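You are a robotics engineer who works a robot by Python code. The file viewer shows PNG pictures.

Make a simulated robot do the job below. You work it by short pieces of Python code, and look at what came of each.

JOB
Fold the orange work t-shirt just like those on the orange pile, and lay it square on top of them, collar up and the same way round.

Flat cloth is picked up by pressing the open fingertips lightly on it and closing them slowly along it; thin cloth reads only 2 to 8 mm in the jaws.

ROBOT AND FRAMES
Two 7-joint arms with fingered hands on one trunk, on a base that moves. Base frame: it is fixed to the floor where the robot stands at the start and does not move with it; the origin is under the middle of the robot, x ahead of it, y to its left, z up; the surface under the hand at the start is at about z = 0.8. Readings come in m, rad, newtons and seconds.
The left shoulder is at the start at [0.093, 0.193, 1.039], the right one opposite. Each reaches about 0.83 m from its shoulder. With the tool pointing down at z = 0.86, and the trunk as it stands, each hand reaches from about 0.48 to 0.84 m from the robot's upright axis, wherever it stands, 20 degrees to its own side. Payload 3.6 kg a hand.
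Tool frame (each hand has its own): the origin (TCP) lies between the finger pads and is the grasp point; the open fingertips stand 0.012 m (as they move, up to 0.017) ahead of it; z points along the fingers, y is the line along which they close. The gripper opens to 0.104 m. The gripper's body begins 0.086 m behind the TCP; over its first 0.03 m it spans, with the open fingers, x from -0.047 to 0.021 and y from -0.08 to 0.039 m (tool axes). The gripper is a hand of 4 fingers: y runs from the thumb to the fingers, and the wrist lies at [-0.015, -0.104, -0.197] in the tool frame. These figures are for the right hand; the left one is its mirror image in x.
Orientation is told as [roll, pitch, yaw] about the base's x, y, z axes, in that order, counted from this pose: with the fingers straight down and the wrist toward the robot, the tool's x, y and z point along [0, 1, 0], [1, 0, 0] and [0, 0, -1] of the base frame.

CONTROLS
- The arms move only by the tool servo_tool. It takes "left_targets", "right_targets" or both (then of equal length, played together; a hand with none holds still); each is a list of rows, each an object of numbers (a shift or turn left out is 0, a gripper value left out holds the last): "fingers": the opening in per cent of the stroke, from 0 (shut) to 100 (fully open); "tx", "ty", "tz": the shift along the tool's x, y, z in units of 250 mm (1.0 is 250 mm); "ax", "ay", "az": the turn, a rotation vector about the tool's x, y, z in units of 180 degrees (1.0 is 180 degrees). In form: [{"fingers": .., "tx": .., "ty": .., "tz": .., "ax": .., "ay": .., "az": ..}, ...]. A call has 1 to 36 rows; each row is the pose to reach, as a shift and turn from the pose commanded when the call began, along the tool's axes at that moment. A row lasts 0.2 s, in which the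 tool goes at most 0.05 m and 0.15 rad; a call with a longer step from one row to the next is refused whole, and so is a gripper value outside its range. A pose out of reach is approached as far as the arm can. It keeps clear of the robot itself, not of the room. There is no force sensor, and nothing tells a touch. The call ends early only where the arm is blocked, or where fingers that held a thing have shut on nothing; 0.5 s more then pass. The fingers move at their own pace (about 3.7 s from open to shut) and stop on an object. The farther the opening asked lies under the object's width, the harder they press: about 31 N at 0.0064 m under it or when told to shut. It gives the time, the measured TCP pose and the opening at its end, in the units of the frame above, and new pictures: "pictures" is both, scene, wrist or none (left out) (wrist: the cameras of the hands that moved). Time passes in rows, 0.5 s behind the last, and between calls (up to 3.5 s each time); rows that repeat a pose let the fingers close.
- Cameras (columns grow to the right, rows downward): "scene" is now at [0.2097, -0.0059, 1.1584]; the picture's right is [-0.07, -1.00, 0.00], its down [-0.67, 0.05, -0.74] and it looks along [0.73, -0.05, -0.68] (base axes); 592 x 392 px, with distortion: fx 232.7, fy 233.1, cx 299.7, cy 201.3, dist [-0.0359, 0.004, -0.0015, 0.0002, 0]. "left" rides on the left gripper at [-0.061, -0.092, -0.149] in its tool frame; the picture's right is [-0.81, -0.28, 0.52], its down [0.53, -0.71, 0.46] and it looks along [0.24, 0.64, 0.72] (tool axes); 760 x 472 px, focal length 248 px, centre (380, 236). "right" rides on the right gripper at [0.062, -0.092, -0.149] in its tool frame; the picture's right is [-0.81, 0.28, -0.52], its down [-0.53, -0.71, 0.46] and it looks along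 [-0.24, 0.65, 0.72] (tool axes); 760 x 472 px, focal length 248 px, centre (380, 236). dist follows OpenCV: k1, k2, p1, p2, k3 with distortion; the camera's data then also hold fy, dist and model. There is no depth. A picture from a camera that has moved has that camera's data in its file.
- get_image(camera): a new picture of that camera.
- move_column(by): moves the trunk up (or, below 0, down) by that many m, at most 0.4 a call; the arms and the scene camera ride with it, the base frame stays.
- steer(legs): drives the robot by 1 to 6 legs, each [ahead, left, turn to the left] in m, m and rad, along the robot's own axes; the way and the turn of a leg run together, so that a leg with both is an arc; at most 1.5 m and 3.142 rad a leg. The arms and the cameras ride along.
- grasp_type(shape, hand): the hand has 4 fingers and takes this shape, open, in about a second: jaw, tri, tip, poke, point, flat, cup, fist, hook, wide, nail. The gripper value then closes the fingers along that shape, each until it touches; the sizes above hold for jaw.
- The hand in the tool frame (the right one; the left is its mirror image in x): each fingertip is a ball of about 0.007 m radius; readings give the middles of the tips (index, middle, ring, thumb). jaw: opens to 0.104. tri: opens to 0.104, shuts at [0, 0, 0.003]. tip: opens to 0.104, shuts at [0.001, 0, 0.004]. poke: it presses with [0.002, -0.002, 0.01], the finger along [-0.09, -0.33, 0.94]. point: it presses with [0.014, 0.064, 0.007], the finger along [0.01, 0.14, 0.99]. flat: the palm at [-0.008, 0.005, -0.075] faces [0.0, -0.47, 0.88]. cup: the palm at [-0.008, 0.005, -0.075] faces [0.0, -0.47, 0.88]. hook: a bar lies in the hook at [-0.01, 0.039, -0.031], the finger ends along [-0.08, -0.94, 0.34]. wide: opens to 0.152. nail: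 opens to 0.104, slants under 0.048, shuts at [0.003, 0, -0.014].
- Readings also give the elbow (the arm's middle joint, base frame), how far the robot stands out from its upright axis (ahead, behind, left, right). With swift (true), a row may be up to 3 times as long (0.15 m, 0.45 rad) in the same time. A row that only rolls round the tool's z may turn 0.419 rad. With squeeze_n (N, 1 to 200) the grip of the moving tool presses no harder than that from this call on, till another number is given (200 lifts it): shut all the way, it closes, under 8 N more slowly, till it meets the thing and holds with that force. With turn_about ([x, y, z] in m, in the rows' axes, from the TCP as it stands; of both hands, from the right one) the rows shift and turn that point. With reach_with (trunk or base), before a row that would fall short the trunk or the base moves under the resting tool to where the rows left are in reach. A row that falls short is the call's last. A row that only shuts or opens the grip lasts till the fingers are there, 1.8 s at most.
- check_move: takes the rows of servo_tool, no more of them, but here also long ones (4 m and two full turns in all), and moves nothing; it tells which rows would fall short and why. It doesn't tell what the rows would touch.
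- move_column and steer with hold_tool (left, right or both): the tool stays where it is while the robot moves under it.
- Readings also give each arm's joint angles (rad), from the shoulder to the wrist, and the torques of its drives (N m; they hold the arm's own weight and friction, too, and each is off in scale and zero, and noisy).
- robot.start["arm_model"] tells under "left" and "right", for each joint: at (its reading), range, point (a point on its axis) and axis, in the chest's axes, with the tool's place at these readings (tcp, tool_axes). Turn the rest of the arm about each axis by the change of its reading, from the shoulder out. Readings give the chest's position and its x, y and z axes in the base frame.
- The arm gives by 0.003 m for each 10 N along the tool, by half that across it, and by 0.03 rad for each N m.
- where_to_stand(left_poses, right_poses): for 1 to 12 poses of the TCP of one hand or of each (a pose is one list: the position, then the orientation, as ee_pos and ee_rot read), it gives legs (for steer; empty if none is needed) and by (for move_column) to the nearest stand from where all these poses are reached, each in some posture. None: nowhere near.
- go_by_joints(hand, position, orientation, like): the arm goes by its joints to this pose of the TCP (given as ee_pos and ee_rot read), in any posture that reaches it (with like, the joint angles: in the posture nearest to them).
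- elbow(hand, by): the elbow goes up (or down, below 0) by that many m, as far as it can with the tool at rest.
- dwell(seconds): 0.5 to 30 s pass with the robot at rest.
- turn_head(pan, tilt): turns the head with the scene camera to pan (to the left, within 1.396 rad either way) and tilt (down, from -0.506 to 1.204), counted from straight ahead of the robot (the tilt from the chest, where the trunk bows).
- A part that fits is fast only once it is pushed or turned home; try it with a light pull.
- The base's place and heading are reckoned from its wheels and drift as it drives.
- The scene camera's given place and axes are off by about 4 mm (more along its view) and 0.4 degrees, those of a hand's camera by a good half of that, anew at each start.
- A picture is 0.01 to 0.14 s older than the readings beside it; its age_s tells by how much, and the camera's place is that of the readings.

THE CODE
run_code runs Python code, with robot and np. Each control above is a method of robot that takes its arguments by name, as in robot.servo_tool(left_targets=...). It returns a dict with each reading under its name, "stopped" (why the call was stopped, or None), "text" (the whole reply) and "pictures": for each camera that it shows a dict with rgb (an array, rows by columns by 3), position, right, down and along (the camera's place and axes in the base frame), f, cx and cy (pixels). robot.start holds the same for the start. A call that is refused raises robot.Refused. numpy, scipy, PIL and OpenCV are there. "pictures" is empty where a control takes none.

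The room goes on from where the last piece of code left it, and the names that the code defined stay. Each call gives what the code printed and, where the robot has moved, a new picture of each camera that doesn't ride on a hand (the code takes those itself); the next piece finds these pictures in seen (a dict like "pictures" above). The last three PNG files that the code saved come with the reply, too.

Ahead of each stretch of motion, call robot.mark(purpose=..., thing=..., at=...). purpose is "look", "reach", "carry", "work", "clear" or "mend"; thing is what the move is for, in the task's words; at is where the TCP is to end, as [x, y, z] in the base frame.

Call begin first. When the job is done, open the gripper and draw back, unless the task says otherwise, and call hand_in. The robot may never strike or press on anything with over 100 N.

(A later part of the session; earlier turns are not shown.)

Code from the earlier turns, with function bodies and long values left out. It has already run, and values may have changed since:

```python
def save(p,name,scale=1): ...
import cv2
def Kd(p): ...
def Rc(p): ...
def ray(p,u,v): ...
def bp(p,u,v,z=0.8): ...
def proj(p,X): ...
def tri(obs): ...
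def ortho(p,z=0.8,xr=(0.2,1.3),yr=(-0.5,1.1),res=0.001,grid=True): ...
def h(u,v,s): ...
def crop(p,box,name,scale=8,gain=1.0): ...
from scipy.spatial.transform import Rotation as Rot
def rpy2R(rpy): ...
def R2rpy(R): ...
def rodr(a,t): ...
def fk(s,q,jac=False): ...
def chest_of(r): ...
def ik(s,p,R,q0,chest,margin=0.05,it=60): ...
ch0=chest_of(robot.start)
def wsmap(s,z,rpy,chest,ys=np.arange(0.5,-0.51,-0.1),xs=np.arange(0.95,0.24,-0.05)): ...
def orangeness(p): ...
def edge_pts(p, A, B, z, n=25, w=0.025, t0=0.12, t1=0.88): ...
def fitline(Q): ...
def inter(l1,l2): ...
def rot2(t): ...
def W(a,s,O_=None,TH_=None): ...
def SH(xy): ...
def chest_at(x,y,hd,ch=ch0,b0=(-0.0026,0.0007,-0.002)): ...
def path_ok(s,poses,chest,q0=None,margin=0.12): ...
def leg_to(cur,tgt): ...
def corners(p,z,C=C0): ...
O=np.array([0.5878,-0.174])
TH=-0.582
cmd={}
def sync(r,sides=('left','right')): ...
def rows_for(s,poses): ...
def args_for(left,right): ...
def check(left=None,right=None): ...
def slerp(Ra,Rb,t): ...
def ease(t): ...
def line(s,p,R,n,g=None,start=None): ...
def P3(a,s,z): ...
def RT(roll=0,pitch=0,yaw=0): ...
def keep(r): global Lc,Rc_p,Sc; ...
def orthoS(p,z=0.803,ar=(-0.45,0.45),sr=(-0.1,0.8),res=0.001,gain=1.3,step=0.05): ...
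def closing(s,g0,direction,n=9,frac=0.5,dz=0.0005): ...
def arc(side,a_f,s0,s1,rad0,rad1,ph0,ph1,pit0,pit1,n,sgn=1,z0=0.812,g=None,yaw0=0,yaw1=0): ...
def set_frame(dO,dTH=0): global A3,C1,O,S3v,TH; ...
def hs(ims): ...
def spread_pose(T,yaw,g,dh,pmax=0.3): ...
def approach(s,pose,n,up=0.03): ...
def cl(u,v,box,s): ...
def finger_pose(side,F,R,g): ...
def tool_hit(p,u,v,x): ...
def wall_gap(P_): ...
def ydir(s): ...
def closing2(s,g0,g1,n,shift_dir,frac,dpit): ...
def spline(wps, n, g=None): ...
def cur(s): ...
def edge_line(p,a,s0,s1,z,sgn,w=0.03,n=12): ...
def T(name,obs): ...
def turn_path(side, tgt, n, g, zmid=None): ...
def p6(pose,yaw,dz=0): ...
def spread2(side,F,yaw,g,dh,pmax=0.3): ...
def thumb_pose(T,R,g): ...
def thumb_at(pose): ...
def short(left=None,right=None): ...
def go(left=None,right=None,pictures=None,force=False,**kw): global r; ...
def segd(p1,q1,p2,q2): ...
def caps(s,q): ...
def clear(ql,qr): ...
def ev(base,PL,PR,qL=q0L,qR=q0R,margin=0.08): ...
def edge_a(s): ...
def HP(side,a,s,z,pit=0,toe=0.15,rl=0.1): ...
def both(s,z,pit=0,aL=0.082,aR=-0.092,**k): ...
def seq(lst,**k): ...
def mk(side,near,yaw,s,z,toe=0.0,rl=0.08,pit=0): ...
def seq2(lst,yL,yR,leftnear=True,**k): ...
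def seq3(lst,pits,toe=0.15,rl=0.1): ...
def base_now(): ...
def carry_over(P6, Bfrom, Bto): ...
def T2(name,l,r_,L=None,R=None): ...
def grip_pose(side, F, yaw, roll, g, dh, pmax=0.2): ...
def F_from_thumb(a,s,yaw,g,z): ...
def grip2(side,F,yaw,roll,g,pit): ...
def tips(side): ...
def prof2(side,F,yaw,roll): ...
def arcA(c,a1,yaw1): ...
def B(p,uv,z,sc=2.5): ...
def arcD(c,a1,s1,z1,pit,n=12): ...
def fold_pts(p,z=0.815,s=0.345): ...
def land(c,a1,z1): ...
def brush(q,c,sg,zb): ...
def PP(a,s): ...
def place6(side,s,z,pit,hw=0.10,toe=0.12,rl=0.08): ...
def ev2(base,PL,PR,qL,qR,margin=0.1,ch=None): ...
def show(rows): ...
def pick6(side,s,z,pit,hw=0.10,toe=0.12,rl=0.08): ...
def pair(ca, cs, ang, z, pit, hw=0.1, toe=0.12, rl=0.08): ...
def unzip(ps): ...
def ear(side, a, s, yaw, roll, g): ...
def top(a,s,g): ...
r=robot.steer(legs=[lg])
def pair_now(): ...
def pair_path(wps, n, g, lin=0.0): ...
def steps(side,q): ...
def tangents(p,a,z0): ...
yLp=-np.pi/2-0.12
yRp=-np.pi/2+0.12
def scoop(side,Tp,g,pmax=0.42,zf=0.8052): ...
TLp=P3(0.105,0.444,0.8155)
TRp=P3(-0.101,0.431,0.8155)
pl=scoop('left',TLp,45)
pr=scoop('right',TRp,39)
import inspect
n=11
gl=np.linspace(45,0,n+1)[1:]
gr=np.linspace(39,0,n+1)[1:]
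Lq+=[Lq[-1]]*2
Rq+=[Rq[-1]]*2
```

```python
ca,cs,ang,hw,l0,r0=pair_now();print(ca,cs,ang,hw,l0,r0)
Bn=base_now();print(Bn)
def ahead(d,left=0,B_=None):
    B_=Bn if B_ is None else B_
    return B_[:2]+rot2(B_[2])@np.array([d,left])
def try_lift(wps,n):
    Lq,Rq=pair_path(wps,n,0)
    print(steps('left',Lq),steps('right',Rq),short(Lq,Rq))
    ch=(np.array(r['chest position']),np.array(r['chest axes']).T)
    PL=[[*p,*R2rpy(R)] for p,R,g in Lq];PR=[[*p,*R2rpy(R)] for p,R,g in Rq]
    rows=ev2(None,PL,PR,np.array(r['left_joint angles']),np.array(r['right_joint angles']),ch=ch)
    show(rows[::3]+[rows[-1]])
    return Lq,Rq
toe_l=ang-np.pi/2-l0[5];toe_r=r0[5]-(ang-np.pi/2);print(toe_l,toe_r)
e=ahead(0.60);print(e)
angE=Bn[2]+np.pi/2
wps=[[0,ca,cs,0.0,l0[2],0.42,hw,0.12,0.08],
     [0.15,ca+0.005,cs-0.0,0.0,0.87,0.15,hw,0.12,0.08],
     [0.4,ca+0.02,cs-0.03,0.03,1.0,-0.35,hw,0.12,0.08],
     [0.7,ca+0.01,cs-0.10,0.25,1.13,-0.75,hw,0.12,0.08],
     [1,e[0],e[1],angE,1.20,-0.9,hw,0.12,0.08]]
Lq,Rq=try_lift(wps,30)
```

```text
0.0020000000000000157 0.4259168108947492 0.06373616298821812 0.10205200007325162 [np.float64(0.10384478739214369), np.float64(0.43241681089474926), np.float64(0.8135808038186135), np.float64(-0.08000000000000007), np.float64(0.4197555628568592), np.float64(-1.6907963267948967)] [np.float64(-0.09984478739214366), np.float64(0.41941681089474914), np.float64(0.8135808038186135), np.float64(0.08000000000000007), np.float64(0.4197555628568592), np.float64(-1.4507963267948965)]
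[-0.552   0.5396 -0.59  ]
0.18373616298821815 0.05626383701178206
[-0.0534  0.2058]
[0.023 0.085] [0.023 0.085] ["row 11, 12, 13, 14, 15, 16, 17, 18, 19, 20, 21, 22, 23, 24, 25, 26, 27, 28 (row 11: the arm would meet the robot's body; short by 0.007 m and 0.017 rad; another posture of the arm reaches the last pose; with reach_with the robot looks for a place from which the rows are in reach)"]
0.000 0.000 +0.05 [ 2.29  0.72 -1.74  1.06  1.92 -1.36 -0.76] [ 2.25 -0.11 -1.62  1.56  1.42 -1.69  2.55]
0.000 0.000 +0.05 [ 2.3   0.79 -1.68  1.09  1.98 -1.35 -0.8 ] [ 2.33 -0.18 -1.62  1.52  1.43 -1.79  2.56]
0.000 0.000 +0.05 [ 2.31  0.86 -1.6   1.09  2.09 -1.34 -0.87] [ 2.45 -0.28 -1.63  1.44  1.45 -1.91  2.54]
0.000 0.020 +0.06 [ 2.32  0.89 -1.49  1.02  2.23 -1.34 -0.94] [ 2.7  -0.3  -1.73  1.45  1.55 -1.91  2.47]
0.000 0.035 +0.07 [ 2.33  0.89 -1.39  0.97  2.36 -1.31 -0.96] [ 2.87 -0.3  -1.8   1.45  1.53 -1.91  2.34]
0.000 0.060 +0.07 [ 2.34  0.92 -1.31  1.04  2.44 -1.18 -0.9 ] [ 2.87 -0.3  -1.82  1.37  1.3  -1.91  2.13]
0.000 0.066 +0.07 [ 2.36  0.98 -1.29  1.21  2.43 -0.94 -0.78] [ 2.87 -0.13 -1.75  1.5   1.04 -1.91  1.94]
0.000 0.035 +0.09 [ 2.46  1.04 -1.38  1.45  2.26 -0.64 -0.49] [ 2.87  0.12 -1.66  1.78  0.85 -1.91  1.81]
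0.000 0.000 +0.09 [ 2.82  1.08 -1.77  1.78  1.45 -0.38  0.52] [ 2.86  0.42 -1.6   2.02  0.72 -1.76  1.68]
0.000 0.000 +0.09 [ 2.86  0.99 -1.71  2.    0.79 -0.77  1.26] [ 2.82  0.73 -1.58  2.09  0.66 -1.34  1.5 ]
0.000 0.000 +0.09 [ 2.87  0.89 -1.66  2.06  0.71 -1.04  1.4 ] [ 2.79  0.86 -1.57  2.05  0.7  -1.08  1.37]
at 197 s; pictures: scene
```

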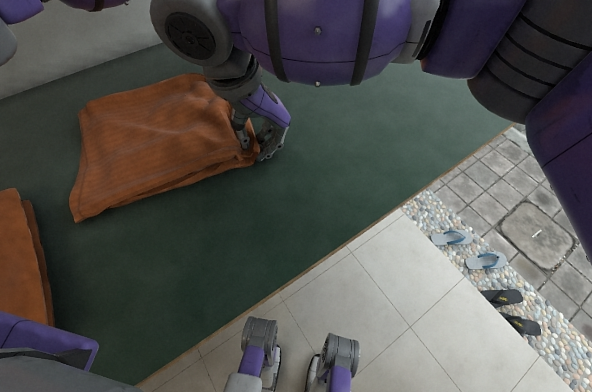

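```python
ch=(np.array(r['chest position']),np.array(r['chest axes']).T)
def blend_start(side,q,first,frac=0.35):
    # first: the pose that the path's formula gives at t=0; the gap to the commanded pose fades out
    dp=cmd[side][0]-first[0];dr=Rot.from_matrix(cmd[side][1]@first[1].T).as_rotvec();n=len(q);out=[]
    for i,(p,R,g) in enumerate(q):
        u=min(1,(i+1)/(n*frac));w=1-(3*u*u-2*u**3)
        out.append((p+dp*w,Rot.from_rotvec(dr*w).as_matrix()@R,g))
    return out
def pair_go(wps,n,g=0,lin=0.0,frac=0.35):
    Lq,Rq=pair_path(wps,n,g,lin);a,b=pair(*wps[0][1:])
    return blend_start('left',Lq,(P3(*a[:3]),RT(*a[3:])),frac),blend_start('right',Rq,(P3(*b[:3]),RT(*b[3:])),frac)
def rate(Lq,Rq,ch_=None,margin=0.1):
    ch_=(np.array(r['chest position']),np.array(r['chest axes']).T) if ch_ is None else ch_
    PL=[[*p,*R2rpy(R)] for p,R,g in Lq];PR=[[*p,*R2rpy(R)] for p,R,g in Rq]
    return ev2(None,PL,PR,np.array(r['left_joint angles']),np.array(r['right_joint angles']),ch=ch_,margin=margin)
for name,mid in {
 'A':[[0.15,ca+0.005,cs-0.03,0.06,0.86,0.25],[0.4,ca+0.02,cs-0.12,0.12,0.96,-0.15],[0.7,ca+0.0,cs-0.2,0.45,1.10,-0.6]],
 'B':[[0.15,ca+0.005,cs-0.04,0.06,0.86,0.25],[0.4,ca+0.01,cs-0.14,0.2,0.97,-0.2],[0.7,ca-0.01,cs-0.21,0.55,1.11,-0.65]],
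 'C':[[0.15,ca+0.005,cs-0.03,0.06,0.87,0.25],[0.4,ca+0.02,cs-0.13,0.1,0.99,-0.2],[0.7,ca+0.0,cs-0.22,0.4,1.13,-0.65]],
 }.items():
    wps=[[0,ca,cs,ang,l0[2],0.42,hw,0.12,0.08]]+[m+[hw,0.12,0.08] for m in mid]+[[1,e[0],e[1],angE,1.20,-0.9,hw,0.12,0.08]]
    Lq,Rq=pair_go(wps,26)
    print(name,steps('left',Lq),steps('right',Rq),short(Lq,Rq))
    rows=rate(Lq,Rq);show(rows[::3]+[rows[-1]])
```

```text
A [0.026 0.095] [0.031 0.095] []
0.000 0.000 +0.06 [ 2.29  0.72 -1.75  1.07  1.91 -1.37 -0.75] [ 2.24 -0.07 -1.61  1.57  1.42 -1.68  2.53]
0.000 0.000 +0.06 [ 2.31  0.72 -1.7   1.04  1.96 -1.36 -0.76] [ 2.32 -0.08 -1.61  1.56  1.43 -1.75  2.5 ]
0.000 0.000 +0.06 [ 2.33  0.7  -1.63  0.97  2.04 -1.34 -0.77] [ 2.43 -0.08 -1.62  1.56  1.41 -1.84  2.41]
0.000 0.000 +0.07 [ 2.34  0.65 -1.52  0.87  2.13 -1.27 -0.78] [ 2.56 -0.04 -1.67  1.56  1.34 -1.9   2.27]
0.000 0.000 +0.08 [ 2.37  0.69 -1.45  0.97  2.18 -1.1  -0.68] [ 2.72  0.06 -1.73  1.65  1.25 -1.89  2.11]
0.000 0.000 +0.09 [ 2.45  0.81 -1.47  1.28  2.06 -0.77 -0.34] [ 2.86  0.25 -1.78  1.83  1.07 -1.78  1.92]
0.000 0.000 +0.09 [ 2.65  0.91 -1.66  1.59  1.65 -0.51  0.27] [ 2.87  0.46 -1.72  1.96  0.85 -1.64  1.72]
0.000 0.000 +0.09 [ 2.78  0.95 -1.7   1.86  0.97 -0.64  1.05] [ 2.87  0.67 -1.68  2.05  0.73 -1.39  1.56]
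0.000 0.000 +0.09 [ 2.83  0.91 -1.64  2.03  0.74 -0.96  1.34] [ 2.86  0.83 -1.65  2.06  0.7  -1.13  1.44]
0.000 0.000 +0.09 [ 2.84  0.89 -1.63  2.06  0.71 -1.05  1.39] [ 2.85  0.86 -1.64  2.05  0.71 -1.05  1.41]
B [0.026 0.096] [0.031 0.096] []
0.000 0.000 +0.06 [ 2.29  0.72 -1.75  1.06  1.91 -1.37 -0.75] [ 2.24 -0.07 -1.61  1.57  1.42 -1.68  2.53]
0.000 0.000 +0.06 [ 2.3   0.7  -1.7   1.01  1.96 -1.36 -0.76] [ 2.32 -0.06 -1.61  1.57  1.42 -1.75  2.48]
0.000 0.000 +0.07 [ 2.33  0.68 -1.62  0.97  2.04 -1.32 -0.74] [ 2.43 -0.03 -1.63  1.59  1.4  -1.83  2.39]
0.000 0.000 +0.08 [ 2.35  0.7  -1.52  1.01  2.11 -1.17 -0.66] [ 2.58  0.05 -1.68  1.67  1.3  -1.88  2.21]
0.000 0.000 +0.08 [ 2.39  0.77 -1.47  1.19  2.1  -0.93 -0.47] [ 2.73  0.18 -1.73  1.78  1.15 -1.85  2.03]
0.000 0.000 +0.09 [ 2.52  0.87 -1.56  1.47  1.86 -0.62 -0.04] [ 2.85  0.38 -1.77  1.93  0.96 -1.7   1.84]
0.000 0.000 +0.09 [ 2.71  0.94 -1.7   1.72  1.3  -0.52  0.67] [ 2.87  0.56 -1.72  2.02  0.79 -1.53  1.67]
0.000 0.000 +0.09 [ 2.75  0.95 -1.63  1.92  0.87 -0.75  1.15] [ 2.87  0.72 -1.68  2.06  0.71 -1.31  1.54]
0.000 0.000 +0.09 [ 2.79  0.91 -1.6   2.04  0.73 -1.    1.33] [ 2.86  0.84 -1.66  2.06  0.7  -1.1   1.44]
0.000 0.000 +0.09 [ 2.81  0.89 -1.59  2.06  0.71 -1.07  1.37] [ 2.86  0.86 -1.66  2.05  0.71 -1.05  1.41]
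C [0.03  0.092] [0.034 0.092] []
0.000 0.000 +0.06 [ 2.29  0.72 -1.75  1.07  1.91 -1.37 -0.75] [ 2.25 -0.07 -1.61  1.57  1.42 -1.69  2.53]
0.000 0.000 +0.06 [ 2.32  0.72 -1.7   1.04  1.96 -1.38 -0.75] [ 2.33 -0.08 -1.6   1.56  1.44 -1.76  2.49]
0.000 0.000 +0.06 [ 2.35  0.69 -1.62  0.96  2.05 -1.36 -0.77] [ 2.45 -0.08 -1.6   1.54  1.43 -1.86  2.4 ]
0.000 0.000 +0.07 [ 2.37  0.61 -1.5   0.8   2.16 -1.3  -0.81] [ 2.65 -0.05 -1.7   1.54  1.39 -1.9   2.24]
0.000 0.000 +0.08 [ 2.4   0.6  -1.41  0.83  2.22 -1.15 -0.74] [ 2.81  0.05 -1.78  1.61  1.28 -1.89  2.07]
0.000 0.000 +0.09 [ 2.46  0.7  -1.42  1.12  2.14 -0.81 -0.45] [ 2.87  0.26 -1.75  1.77  1.02 -1.83  1.85]
0.000 0.000 +0.09 [ 2.65  0.85 -1.63  1.49  1.81 -0.5   0.1 ] [ 2.87  0.45 -1.68  1.92  0.83 -1.7   1.68]
0.000 0.000 +0.09 [ 2.85  0.92 -1.77  1.81  1.01 -0.56  1.04] [ 2.86  0.66 -1.65  2.03  0.72 -1.44  1.55]
0.000 0.000 +0.09 [ 2.87  0.91 -1.69  2.02  0.74 -0.93  1.36] [ 2.84  0.83 -1.62  2.06  0.7  -1.15  1.43]
0.000 0.000 +0.09 [ 2.87  0.89 -1.66  2.06  0.71 -1.04  1.4 ] [ 2.83  0.86 -1.62  2.05  0.7  -1.06  1.39]
at 197 s; pictures: scene
```

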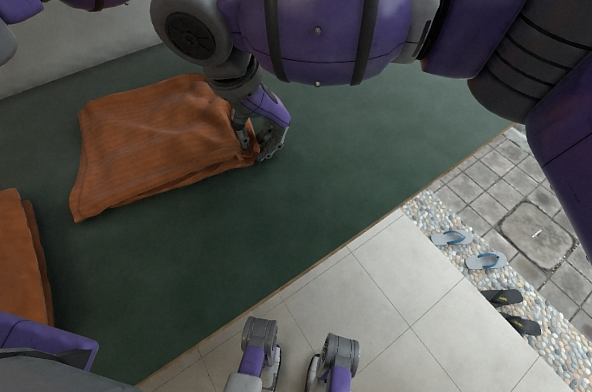

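```python
mid=[[0.15,ca+0.005,cs-0.03,0.06,0.86,0.25],[0.4,ca+0.02,cs-0.12,0.12,0.96,-0.15],[0.7,ca+0.0,cs-0.2,0.45,1.10,-0.6]]
wps=[[0,ca,cs,ang,l0[2],0.42,hw,0.12,0.08]]+[m+[hw,0.12,0.08] for m in mid]+[[1,e[0],e[1],angE,1.20,-0.9,hw,0.12,0.08]]
LqA,RqA=pair_go(wps,30)
robot.mark(purpose='carry',thing='folded orange work t-shirt, lift it by the fold edge',at=[float(x) for x in RqA[-1][0]])
go(LqA[:12],RqA[:12],pictures='both')
S57,L57,R57=keep(r)
```

```text
left pos [0.1226 0.3248 0.9499] err [-0.0005  0.0001  0.0002] rot [-0.08, -0.113, -2.169] w 0.0067 q [2.332, 0.651, -1.484, 0.876, 2.122, -1.262, -0.771] tq [18.11, -0.83, 6.36, -0.02, 0.53, 0.56, 0.18]
right pos [-0.0799  0.3018  0.9493] err [-0.0005 -0.0004 -0.0004] rot [0.079, -0.115, -1.925] w 0.0059 q [2.599, -0.028, -1.693, 1.574, 1.346, -1.892, 2.253] tq [16.2, 3.32, 5.5, -1.77, -0.35, -0.37, 0.07]
at 200 s; pictures: scene, scene.png, left.png, right.png
```

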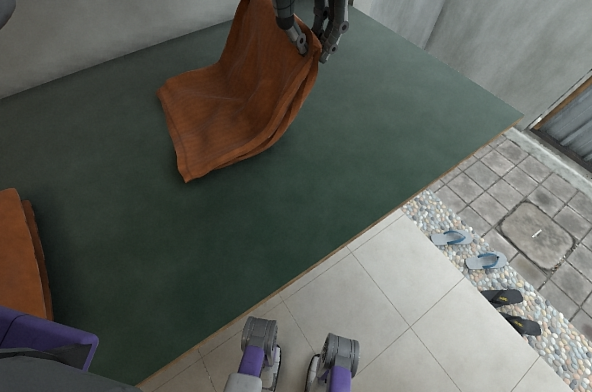

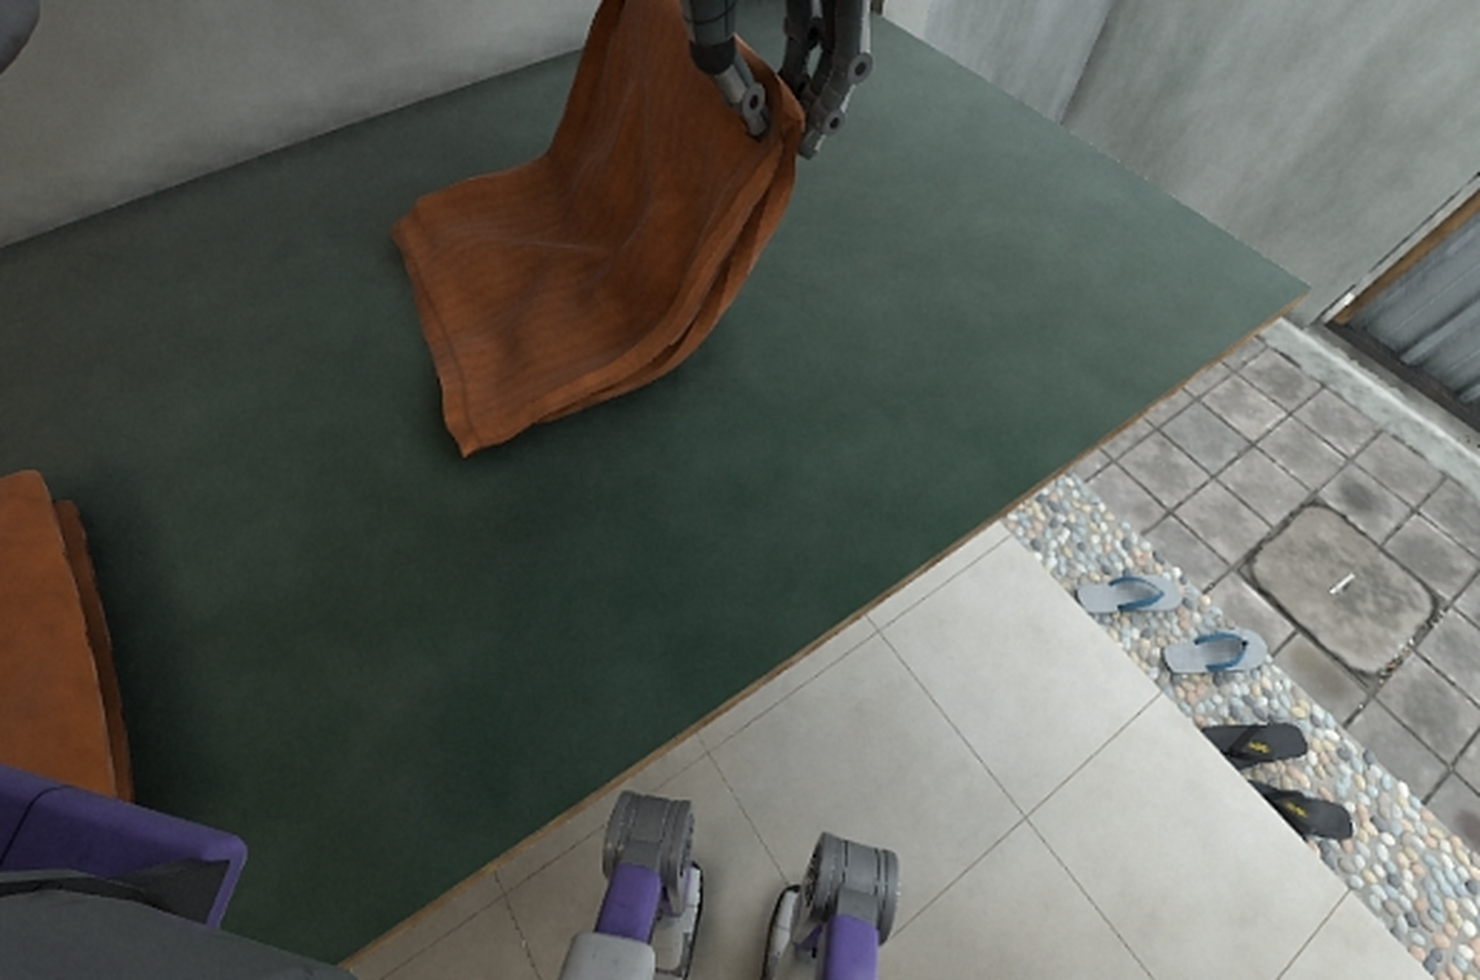

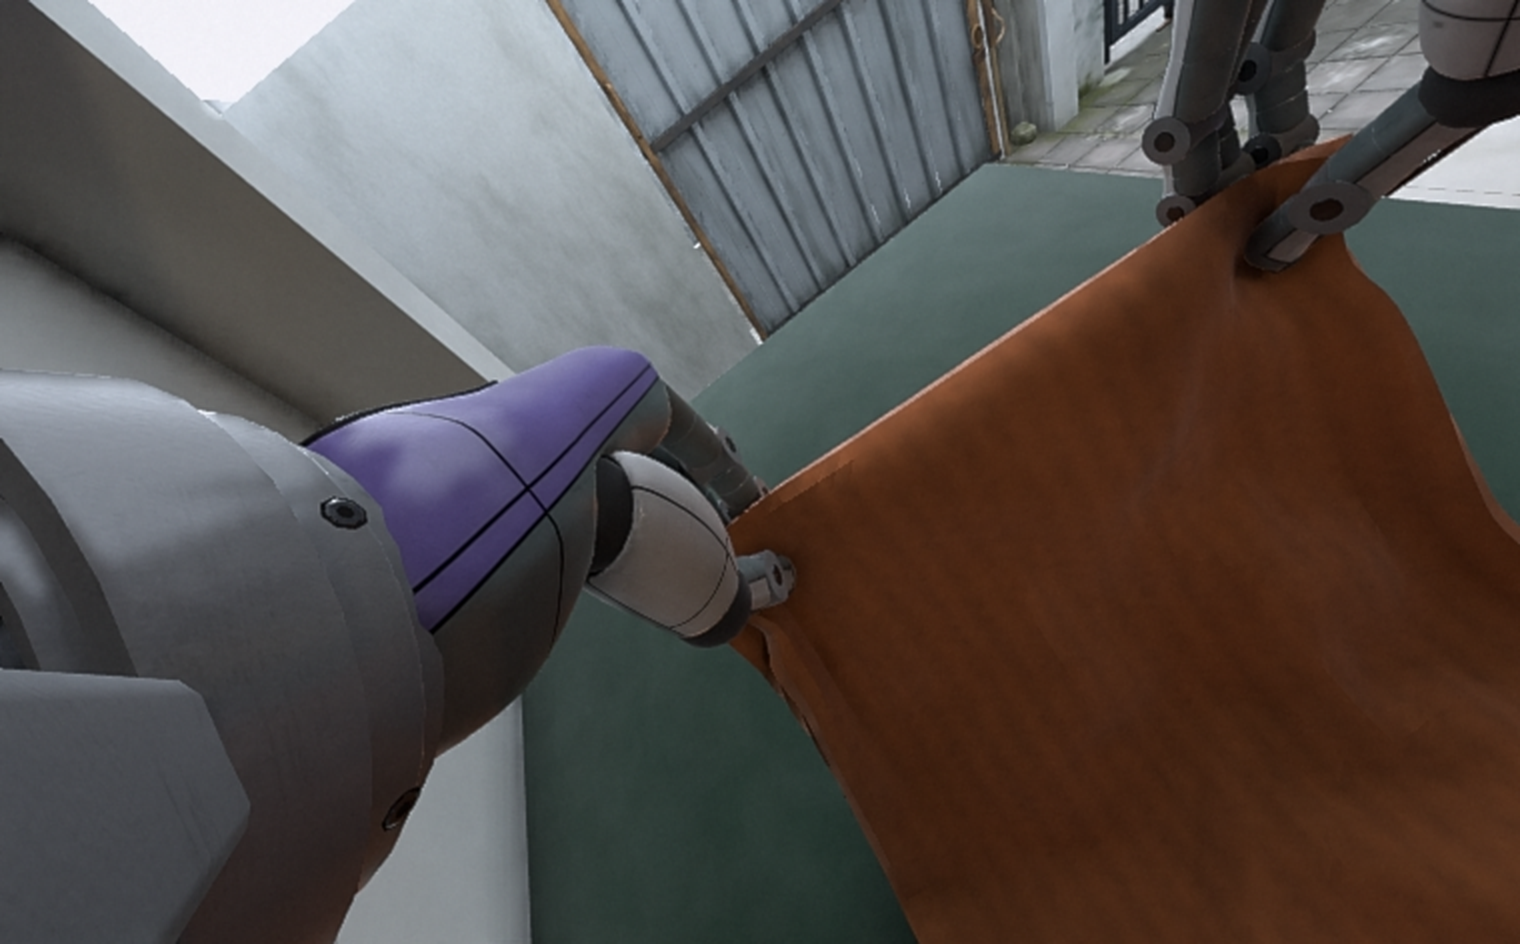

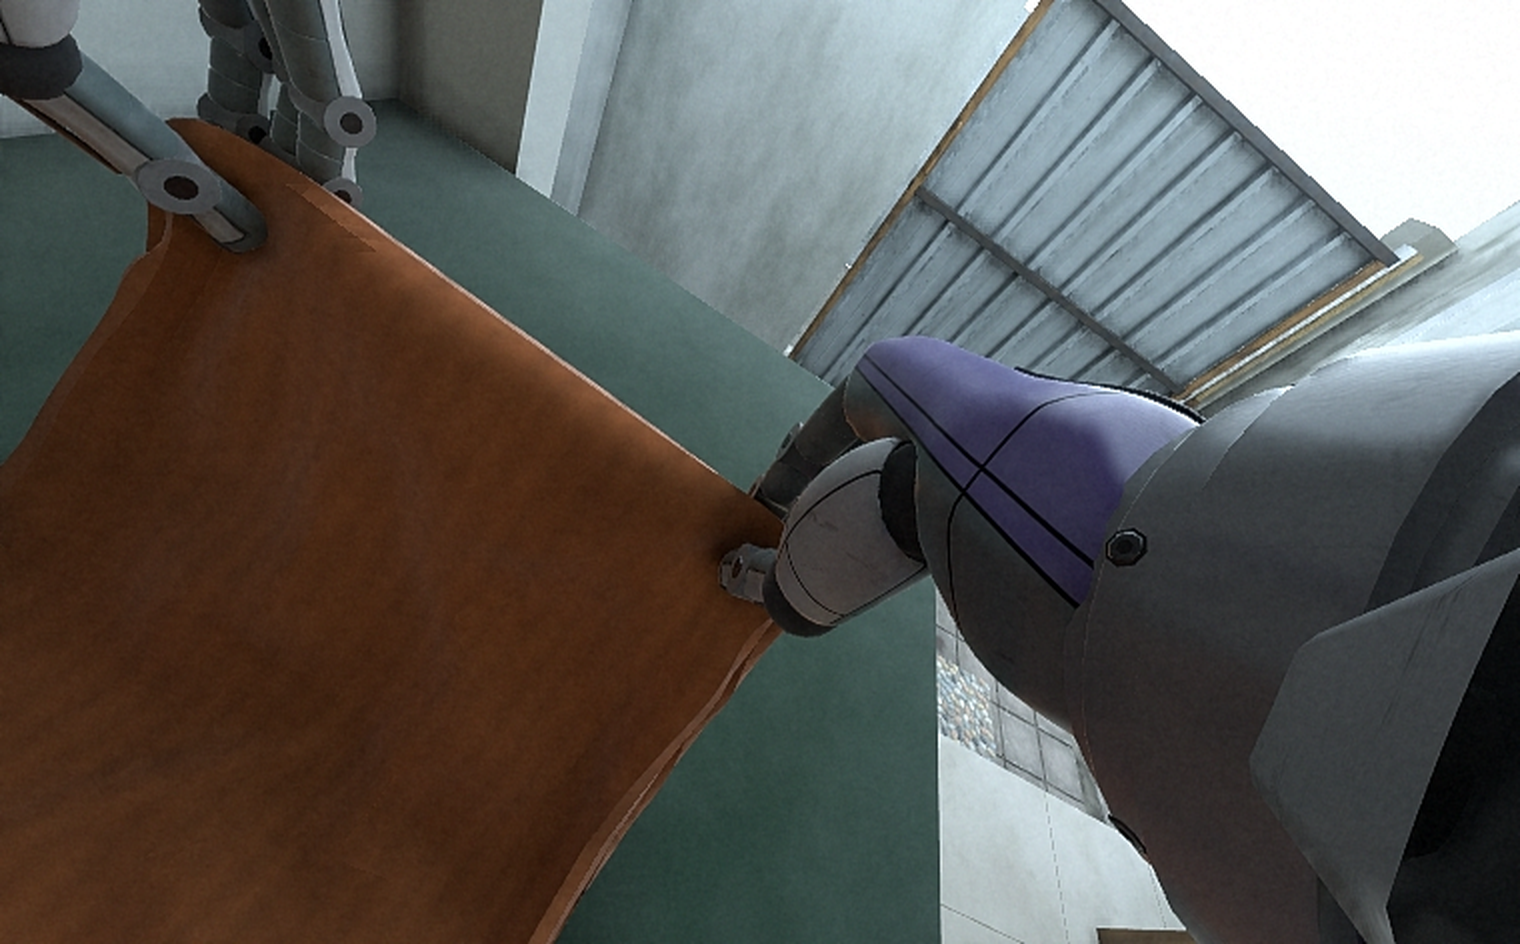

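```python
go(LqA[12:],RqA[12:],pictures='both')
S58,L58,R58=keep(r)
```

```text
left pos [0.0032 0.2908 1.1994] err [-0.      0.0002 -0.0006] rot [-0.075, -0.897, -1.305] w 0.0059 q [2.651, 0.883, -1.398, 2.061, 0.7, -1.134, 1.267] tq [12.26, -2.48, 7.33, -3.21, -0.91, 0.27, 0.06]
right pos [-0.1105  0.1205  1.1999] err [-0.0005 -0.0002 -0.0001] rot [0.079, -0.902, -1.063] w 0.0056 q [2.59, 0.848, -1.325, 2.058, 0.675, -1.18, 1.248] tq [12.92, -1.89, 5.75, -2.18, -0.92, 0.13, 0.1]
at 205 s; pictures: scene, scene.png, left.png, right.png
```

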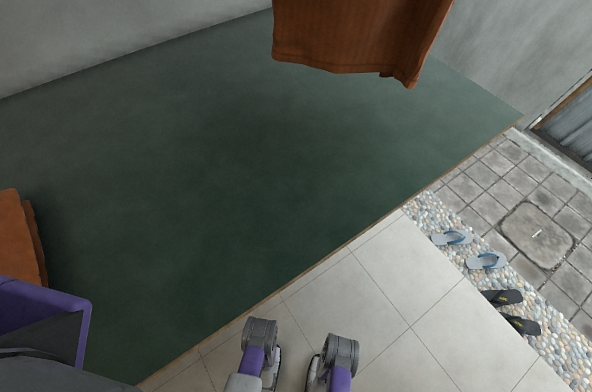

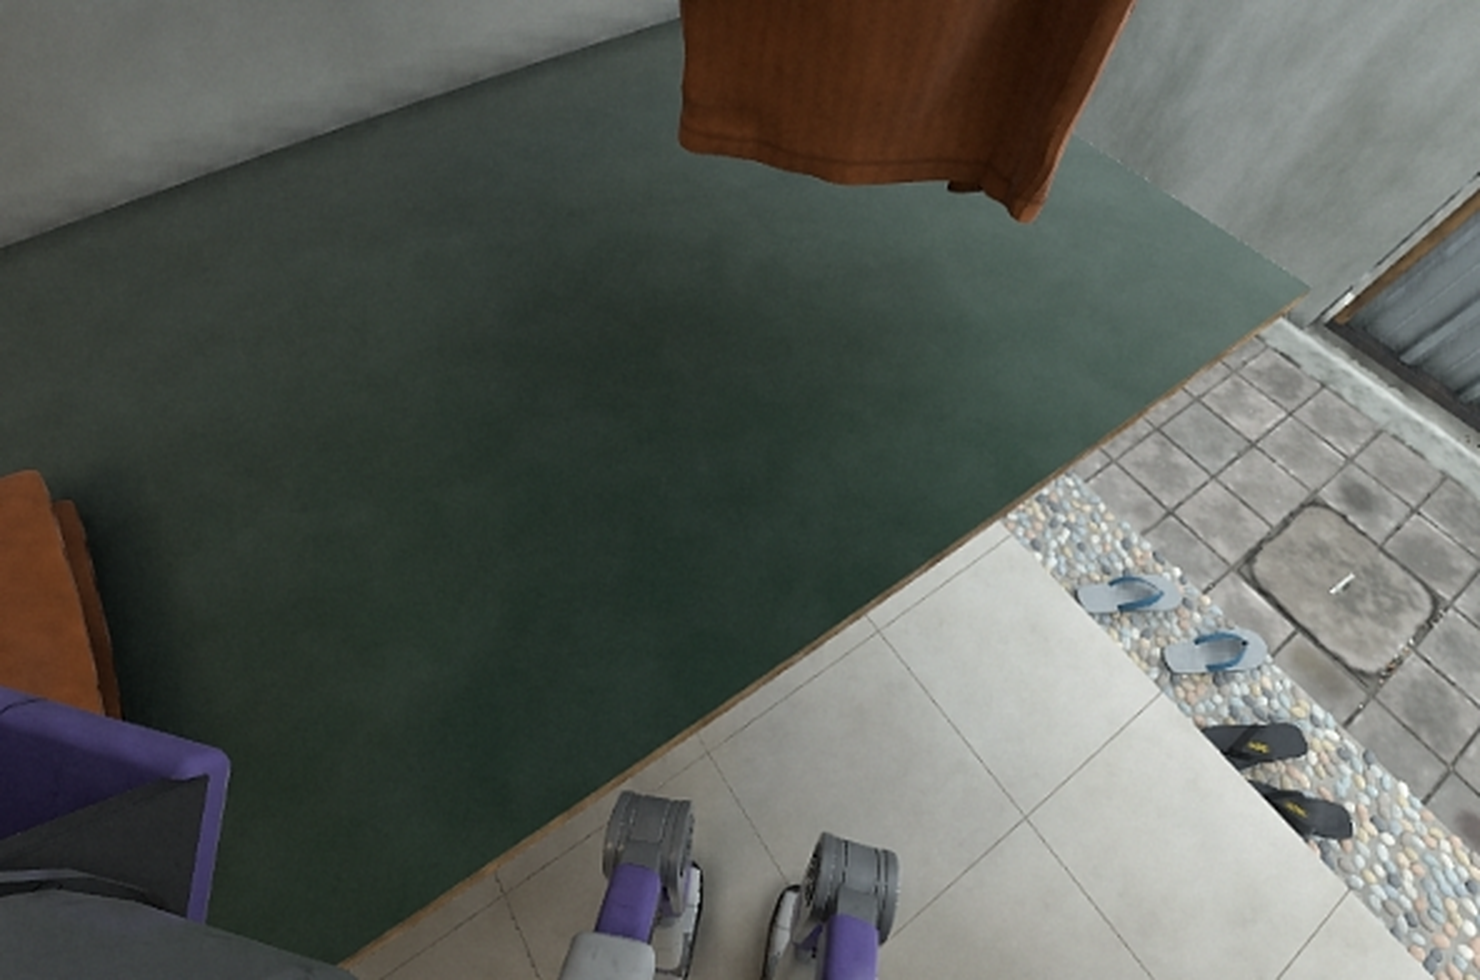

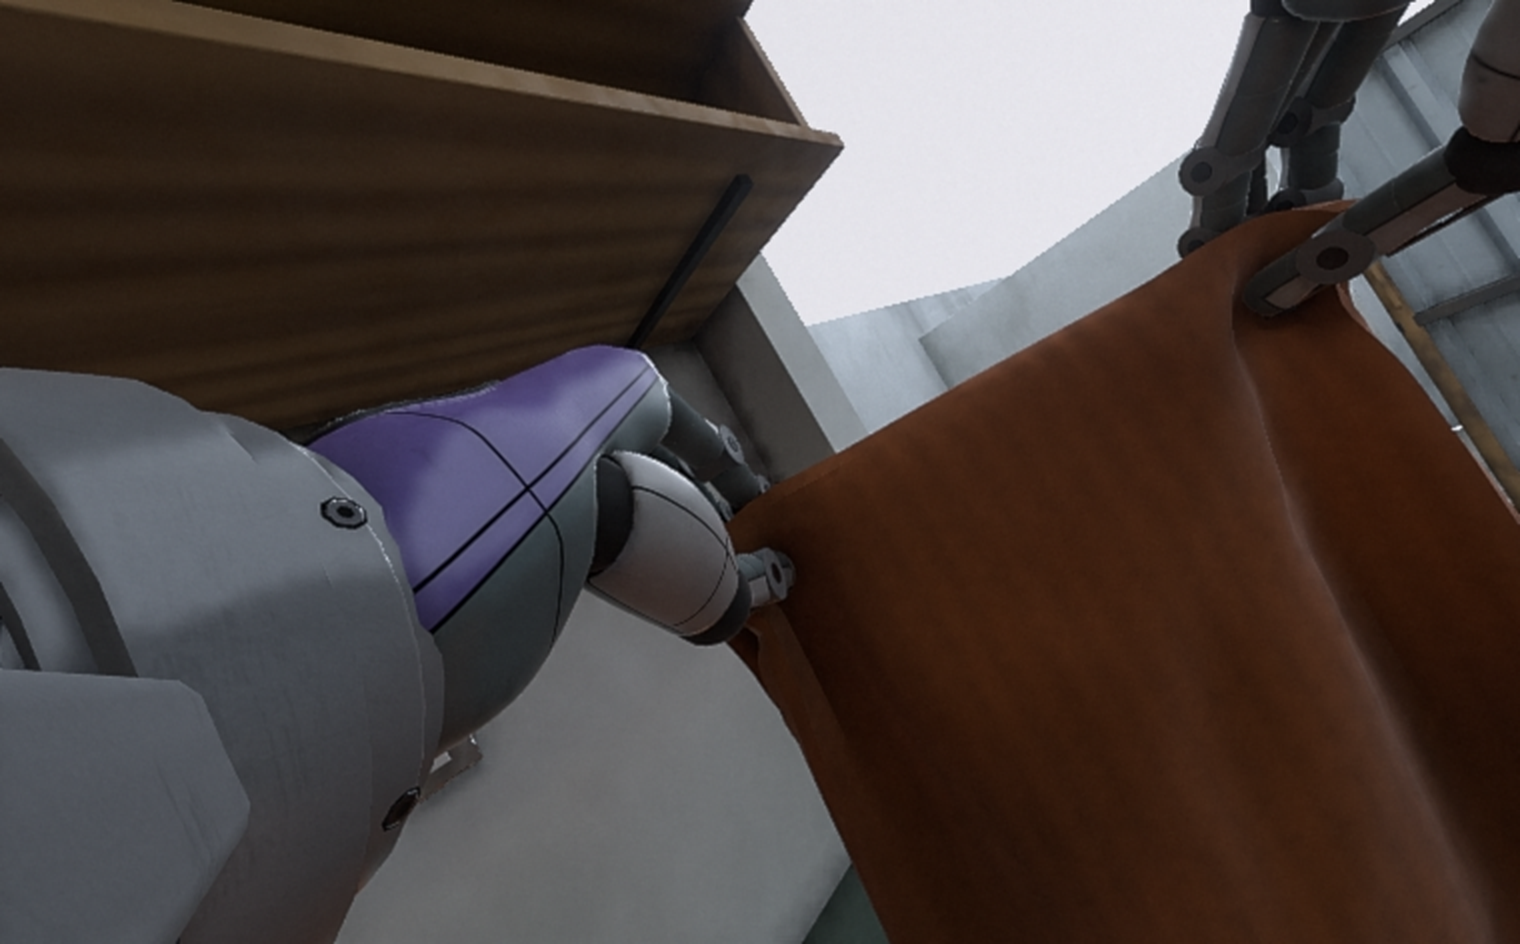

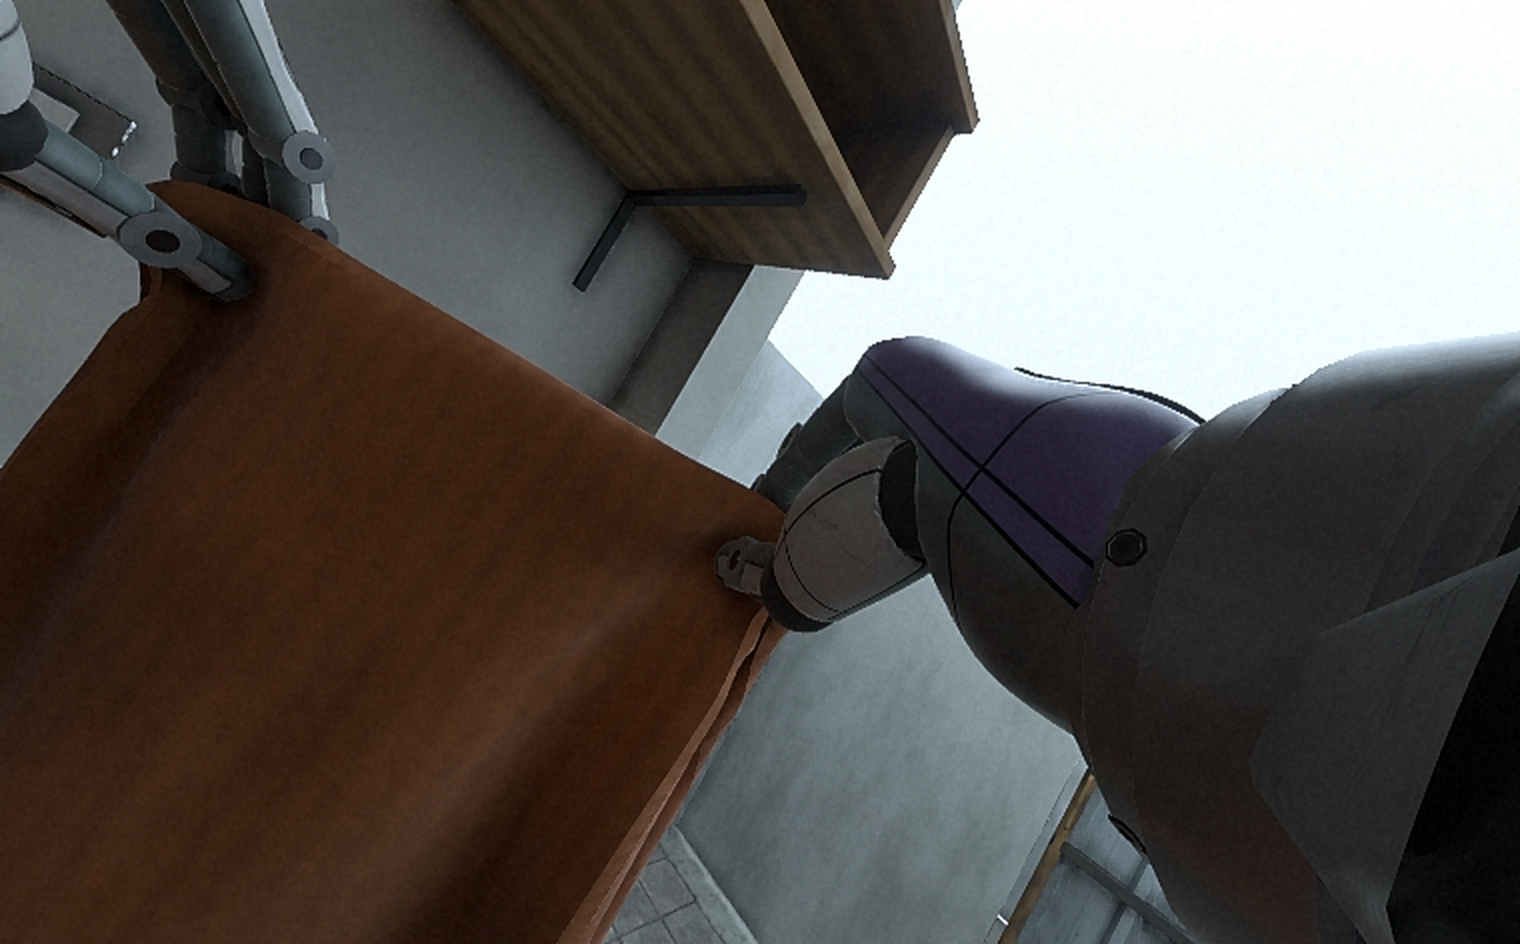

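```python
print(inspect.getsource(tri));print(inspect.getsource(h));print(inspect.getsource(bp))
T('shelf corner',[(L58,843/2,146/2),(R58,892/2,277/2)])
T('bracket tip',[(L58,745/2,180/2),(R58,803/2,195/2)])
def ray(p,uv):
    X=bp(p,uv[0],uv[1],0.5);o=np.array(p['position']);d=X-o;return o,d/np.linalg.norm(d)
def on_plane(p,uv,P0,nrm):
    o,d=ray(p,uv);t=((P0-o)@nrm)/(d@nrm);return o+t*d
pl,pr=cmd['left'][0],cmd['right'][0];u=(pl-pr)/np.linalg.norm(pl-pr);nrm=np.cross(u,[0,0,1]);M=(pl+pr)/2
for off in (0.0,0.015,0.03):
  print('off',off)
  for uv in [(680,148),(740,157),(845,184),(948,182),(952,192),(985,192),(1030,222),(1135,5),(680,5)]:
    X=on_plane(S58,h(*uv,2.5),M+nrm*off,nrm);print(uv,np.round([(X-M)@u,X[2]-M[2]],4))
crop(S58,(250,0,470,110),'c1.png',7,2.0)
```

```text
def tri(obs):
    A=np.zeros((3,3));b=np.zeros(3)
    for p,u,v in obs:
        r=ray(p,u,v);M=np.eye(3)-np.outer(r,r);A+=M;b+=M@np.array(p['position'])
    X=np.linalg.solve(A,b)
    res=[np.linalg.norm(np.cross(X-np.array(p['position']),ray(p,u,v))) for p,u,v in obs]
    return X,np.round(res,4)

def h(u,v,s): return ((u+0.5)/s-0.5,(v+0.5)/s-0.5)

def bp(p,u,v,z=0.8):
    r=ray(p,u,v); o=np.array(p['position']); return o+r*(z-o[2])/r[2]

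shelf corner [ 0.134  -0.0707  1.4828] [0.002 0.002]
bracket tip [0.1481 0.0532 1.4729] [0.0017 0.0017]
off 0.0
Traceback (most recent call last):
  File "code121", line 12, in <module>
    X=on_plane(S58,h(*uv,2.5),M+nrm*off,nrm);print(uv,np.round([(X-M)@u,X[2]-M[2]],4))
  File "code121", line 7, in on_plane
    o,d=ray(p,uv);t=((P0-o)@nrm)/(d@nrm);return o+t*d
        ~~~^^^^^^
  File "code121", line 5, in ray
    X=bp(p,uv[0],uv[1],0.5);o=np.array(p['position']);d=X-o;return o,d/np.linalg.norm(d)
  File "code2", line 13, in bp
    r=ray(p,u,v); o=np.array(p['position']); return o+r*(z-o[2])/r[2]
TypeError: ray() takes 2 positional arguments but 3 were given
at 205 s; pictures: none, as the robot has not moved
```

```python
def ray(p,u,v):
    K,d=Kd(p)
    xy=cv2.undistortPointsIter(np.array([[[u,v]]],float),K,d,None,None,(3,50,1e-9))[0,0]
    r=Rc(p).T@np.array([xy[0],xy[1],1.]); return r/np.linalg.norm(r)
def on_plane(p,uv,P0,nrm):
    o=np.array(p['position']);d=ray(p,*uv);t=((P0-o)@nrm)/(d@nrm);return o+t*d
pl,pr=cmd['left'][0],cmd['right'][0];u=(pl-pr)/np.linalg.norm(pl-pr);nrm=np.cross(u,[0,0,1]);M=(pl+pr)/2
for off in (-0.02,0.0,0.02):
  print('off',off)
  for uv in [(680,148),(740,157),(845,184),(948,182),(952,192),(985,192),(1030,222),(1135,5),(680,5)]:
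    X=on_plane(S58,h(*uv,2.5),M+nrm*off,nrm);print(uv,np.round([(X-M)@u,X[2]-M[2]],4))
crop(S58,(250,0,470,110),'c1.png',7,2.0)
print(r['left_elbow'],r['right_elbow'],r['stands out'])
```

```text
off -0.02
(680, 148) [ 0.1381 -0.3056]
(740, 157) [ 0.0952 -0.3072]
(845, 184) [ 0.0204 -0.3175]
(948, 182) [-0.0479 -0.3068]
(952, 192) [-0.0525 -0.3134]
(985, 192) [-0.0738 -0.3103]
(1030, 222) [-0.1107 -0.3274]
(1135, 5) [-0.1132 -0.2011]
(680, 5) [ 0.1293 -0.2215]
off 0.0
(680, 148) [ 0.1446 -0.3178]
(740, 157) [ 0.0995 -0.3194]
(845, 184) [ 0.0209 -0.3302]
(948, 182) [-0.0509 -0.319 ]
(952, 192) [-0.0557 -0.3259]
(985, 192) [-0.0781 -0.3227]
(1030, 222) [-0.1169 -0.3407]
(1135, 5) [-0.1195 -0.2079]
(680, 5) [ 0.1354 -0.2293]
off 0.02
(680, 148) [ 0.1512 -0.3299]
(740, 157) [ 0.1039 -0.3316]
(845, 184) [ 0.0214 -0.343 ]
(948, 182) [-0.0538 -0.3312]
(952, 192) [-0.0589 -0.3385]
(985, 192) [-0.0824 -0.3351]
(1030, 222) [-0.1231 -0.3539]
(1135, 5) [-0.1258 -0.2147]
(680, 5) [ 0.1414 -0.2372]
[0.918, 0.452, 1.14] [0.161, 0.129, 1.132] [0.63, 0.29, 0.48, 0.48]
at 205 s; pictures: c1.png
```

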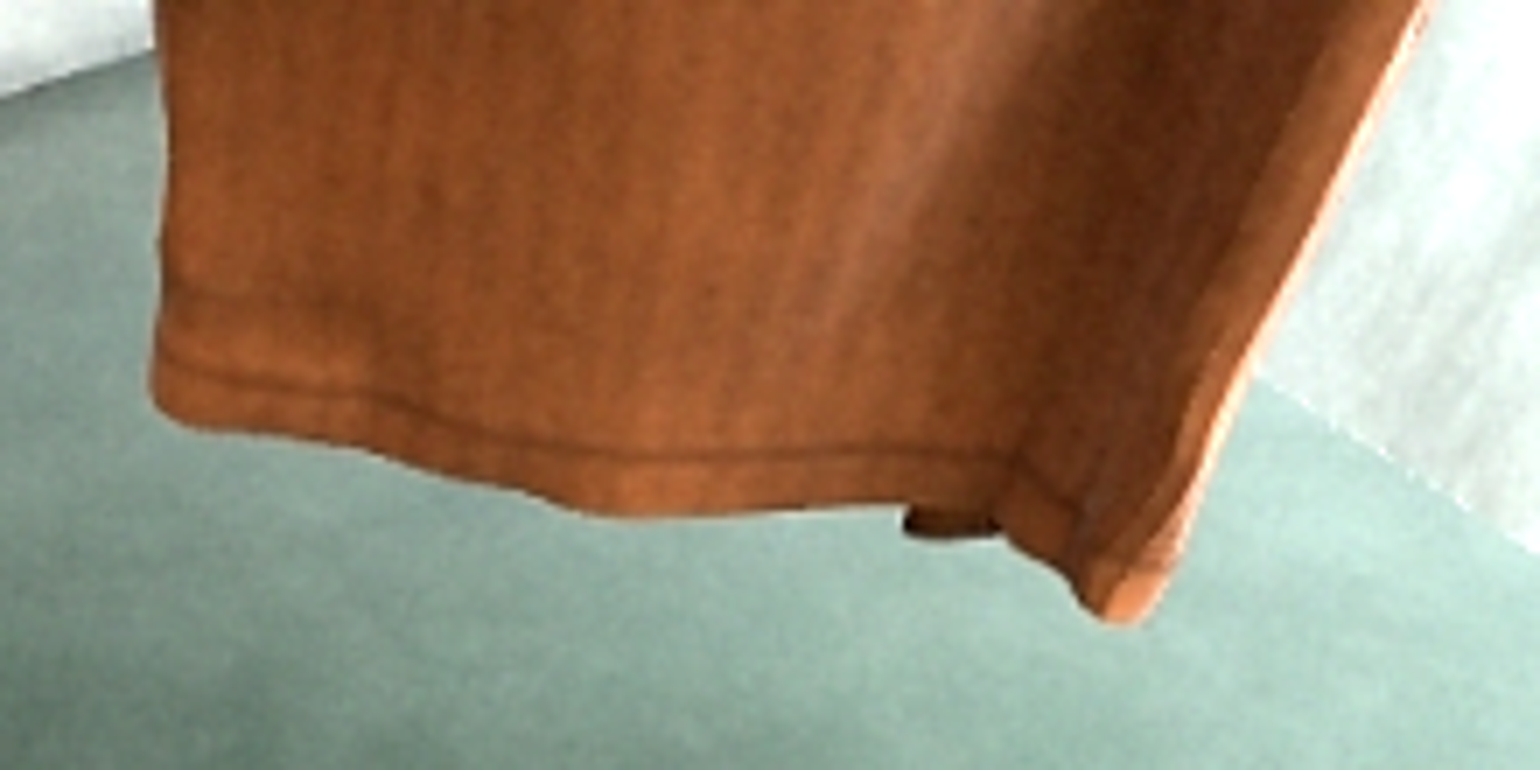

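```python
print(ch0, r['chest position'], r['robot x, y, heading'])
qL0=np.array(r['left_joint angles']);qR0=np.array(r['right_joint angles'])
LAY=[(0.365,1.165,-1.0),(0.31,1.13,-0.95),(0.20,1.06,-0.8),(0.13,0.99,-0.55),(0.07,0.92,-0.3),(0.025,0.862,-0.1)]
def w6(P): return [*P3(*P[:3]),P[3],P[4],P[5]+TH]
def stand_eval(b,LAY=LAY,margin=0.1,toe=0.12):
    xy=W(b[0],b[1]);base=(xy[0],xy[1],b[2]+TH)
    PL=[w6(place6('left',*w,toe=toe)) for w in LAY];PR=[w6(place6('right',*w,toe=toe)) for w in LAY]
    return ev2(base,PL,PR,qL0,qR0,margin=margin)
res=[]
for a in (-0.60,-0.57,-0.54):
  for s in (0.38,0.41,0.44,0.47):
    if a>edge_a(s)-0.185: continue
    for hd in (0.9,1.0,1.1,1.2,1.3):
        rows=stand_eval((a,s,hd));res.append((max(max(x[0],x[1]) for x in rows),min(x[2] for x in rows),a,s,hd,max(x[0] for x in rows),max(x[1] for x in rows),min(x[4][3] for x in rows)))
res.sort(key=lambda x:(round(x[0],3),-x[1]))
for x in res[:20]: print(np.round(x,3))
```

```text
(array([ 0.0764, -0.    ,  1.0505]), array([[ 0.8099,  0.    ,  0.5865],
       [ 0.    ,  1.    ,  0.    ],
       [-0.5865,  0.    ,  0.8099]])) [0.4536, 0.491, 1.0501] [0.427, 0.5609, -1.178]
[ 0.     0.063 -0.54   0.41   1.3    0.     0.     0.745]
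[ 0.003  0.07  -0.54   0.38   1.3    0.     0.003  0.194]
[ 0.007  0.071 -0.57   0.41   1.2    0.     0.007  0.194]
[ 0.015  0.041 -0.54   0.44   1.3    0.015  0.     0.996]
[ 0.027  0.056 -0.57   0.44   1.3    0.027  0.     0.853]
[ 0.029  0.055 -0.54   0.44   1.2    0.029  0.     0.843]
[ 0.034  0.071 -0.57   0.44   1.1    0.034  0.001  0.194]
[ 0.034  0.066 -0.6    0.44   1.2    0.02   0.034  0.283]
[ 0.035  0.023 -0.54   0.47   1.3    0.035  0.     1.184]
[ 0.038  0.079 -0.54   0.41   1.2    0.009  0.038  0.476]
[ 0.039  0.046 -0.57   0.47   1.2    0.039  0.     0.935]
[ 0.041  0.076 -0.6    0.41   1.3    0.032  0.041  0.194]
[ 0.041  0.056 -0.6    0.47   1.1    0.041  0.029  0.516]
[ 0.043  0.038 -0.57   0.47   1.3    0.043  0.     1.065]
[ 0.045  0.072 -0.54   0.44   1.1    0.045  0.034  0.619]
[ 0.045  0.055 -0.57   0.44   1.2    0.019  0.045  0.665]
[ 0.049  0.029 -0.54   0.47   1.2    0.049  0.     1.066]
[ 0.05   0.071 -0.57   0.44   1.     0.05   0.047  0.274]
[ 0.051  0.054 -0.6    0.47   1.2    0.035  0.051  0.764]
[ 0.051  0.044 -0.6    0.38   1.2    0.     0.051  0.135]
at 205 s; pictures: none, as the robot has not moved
```

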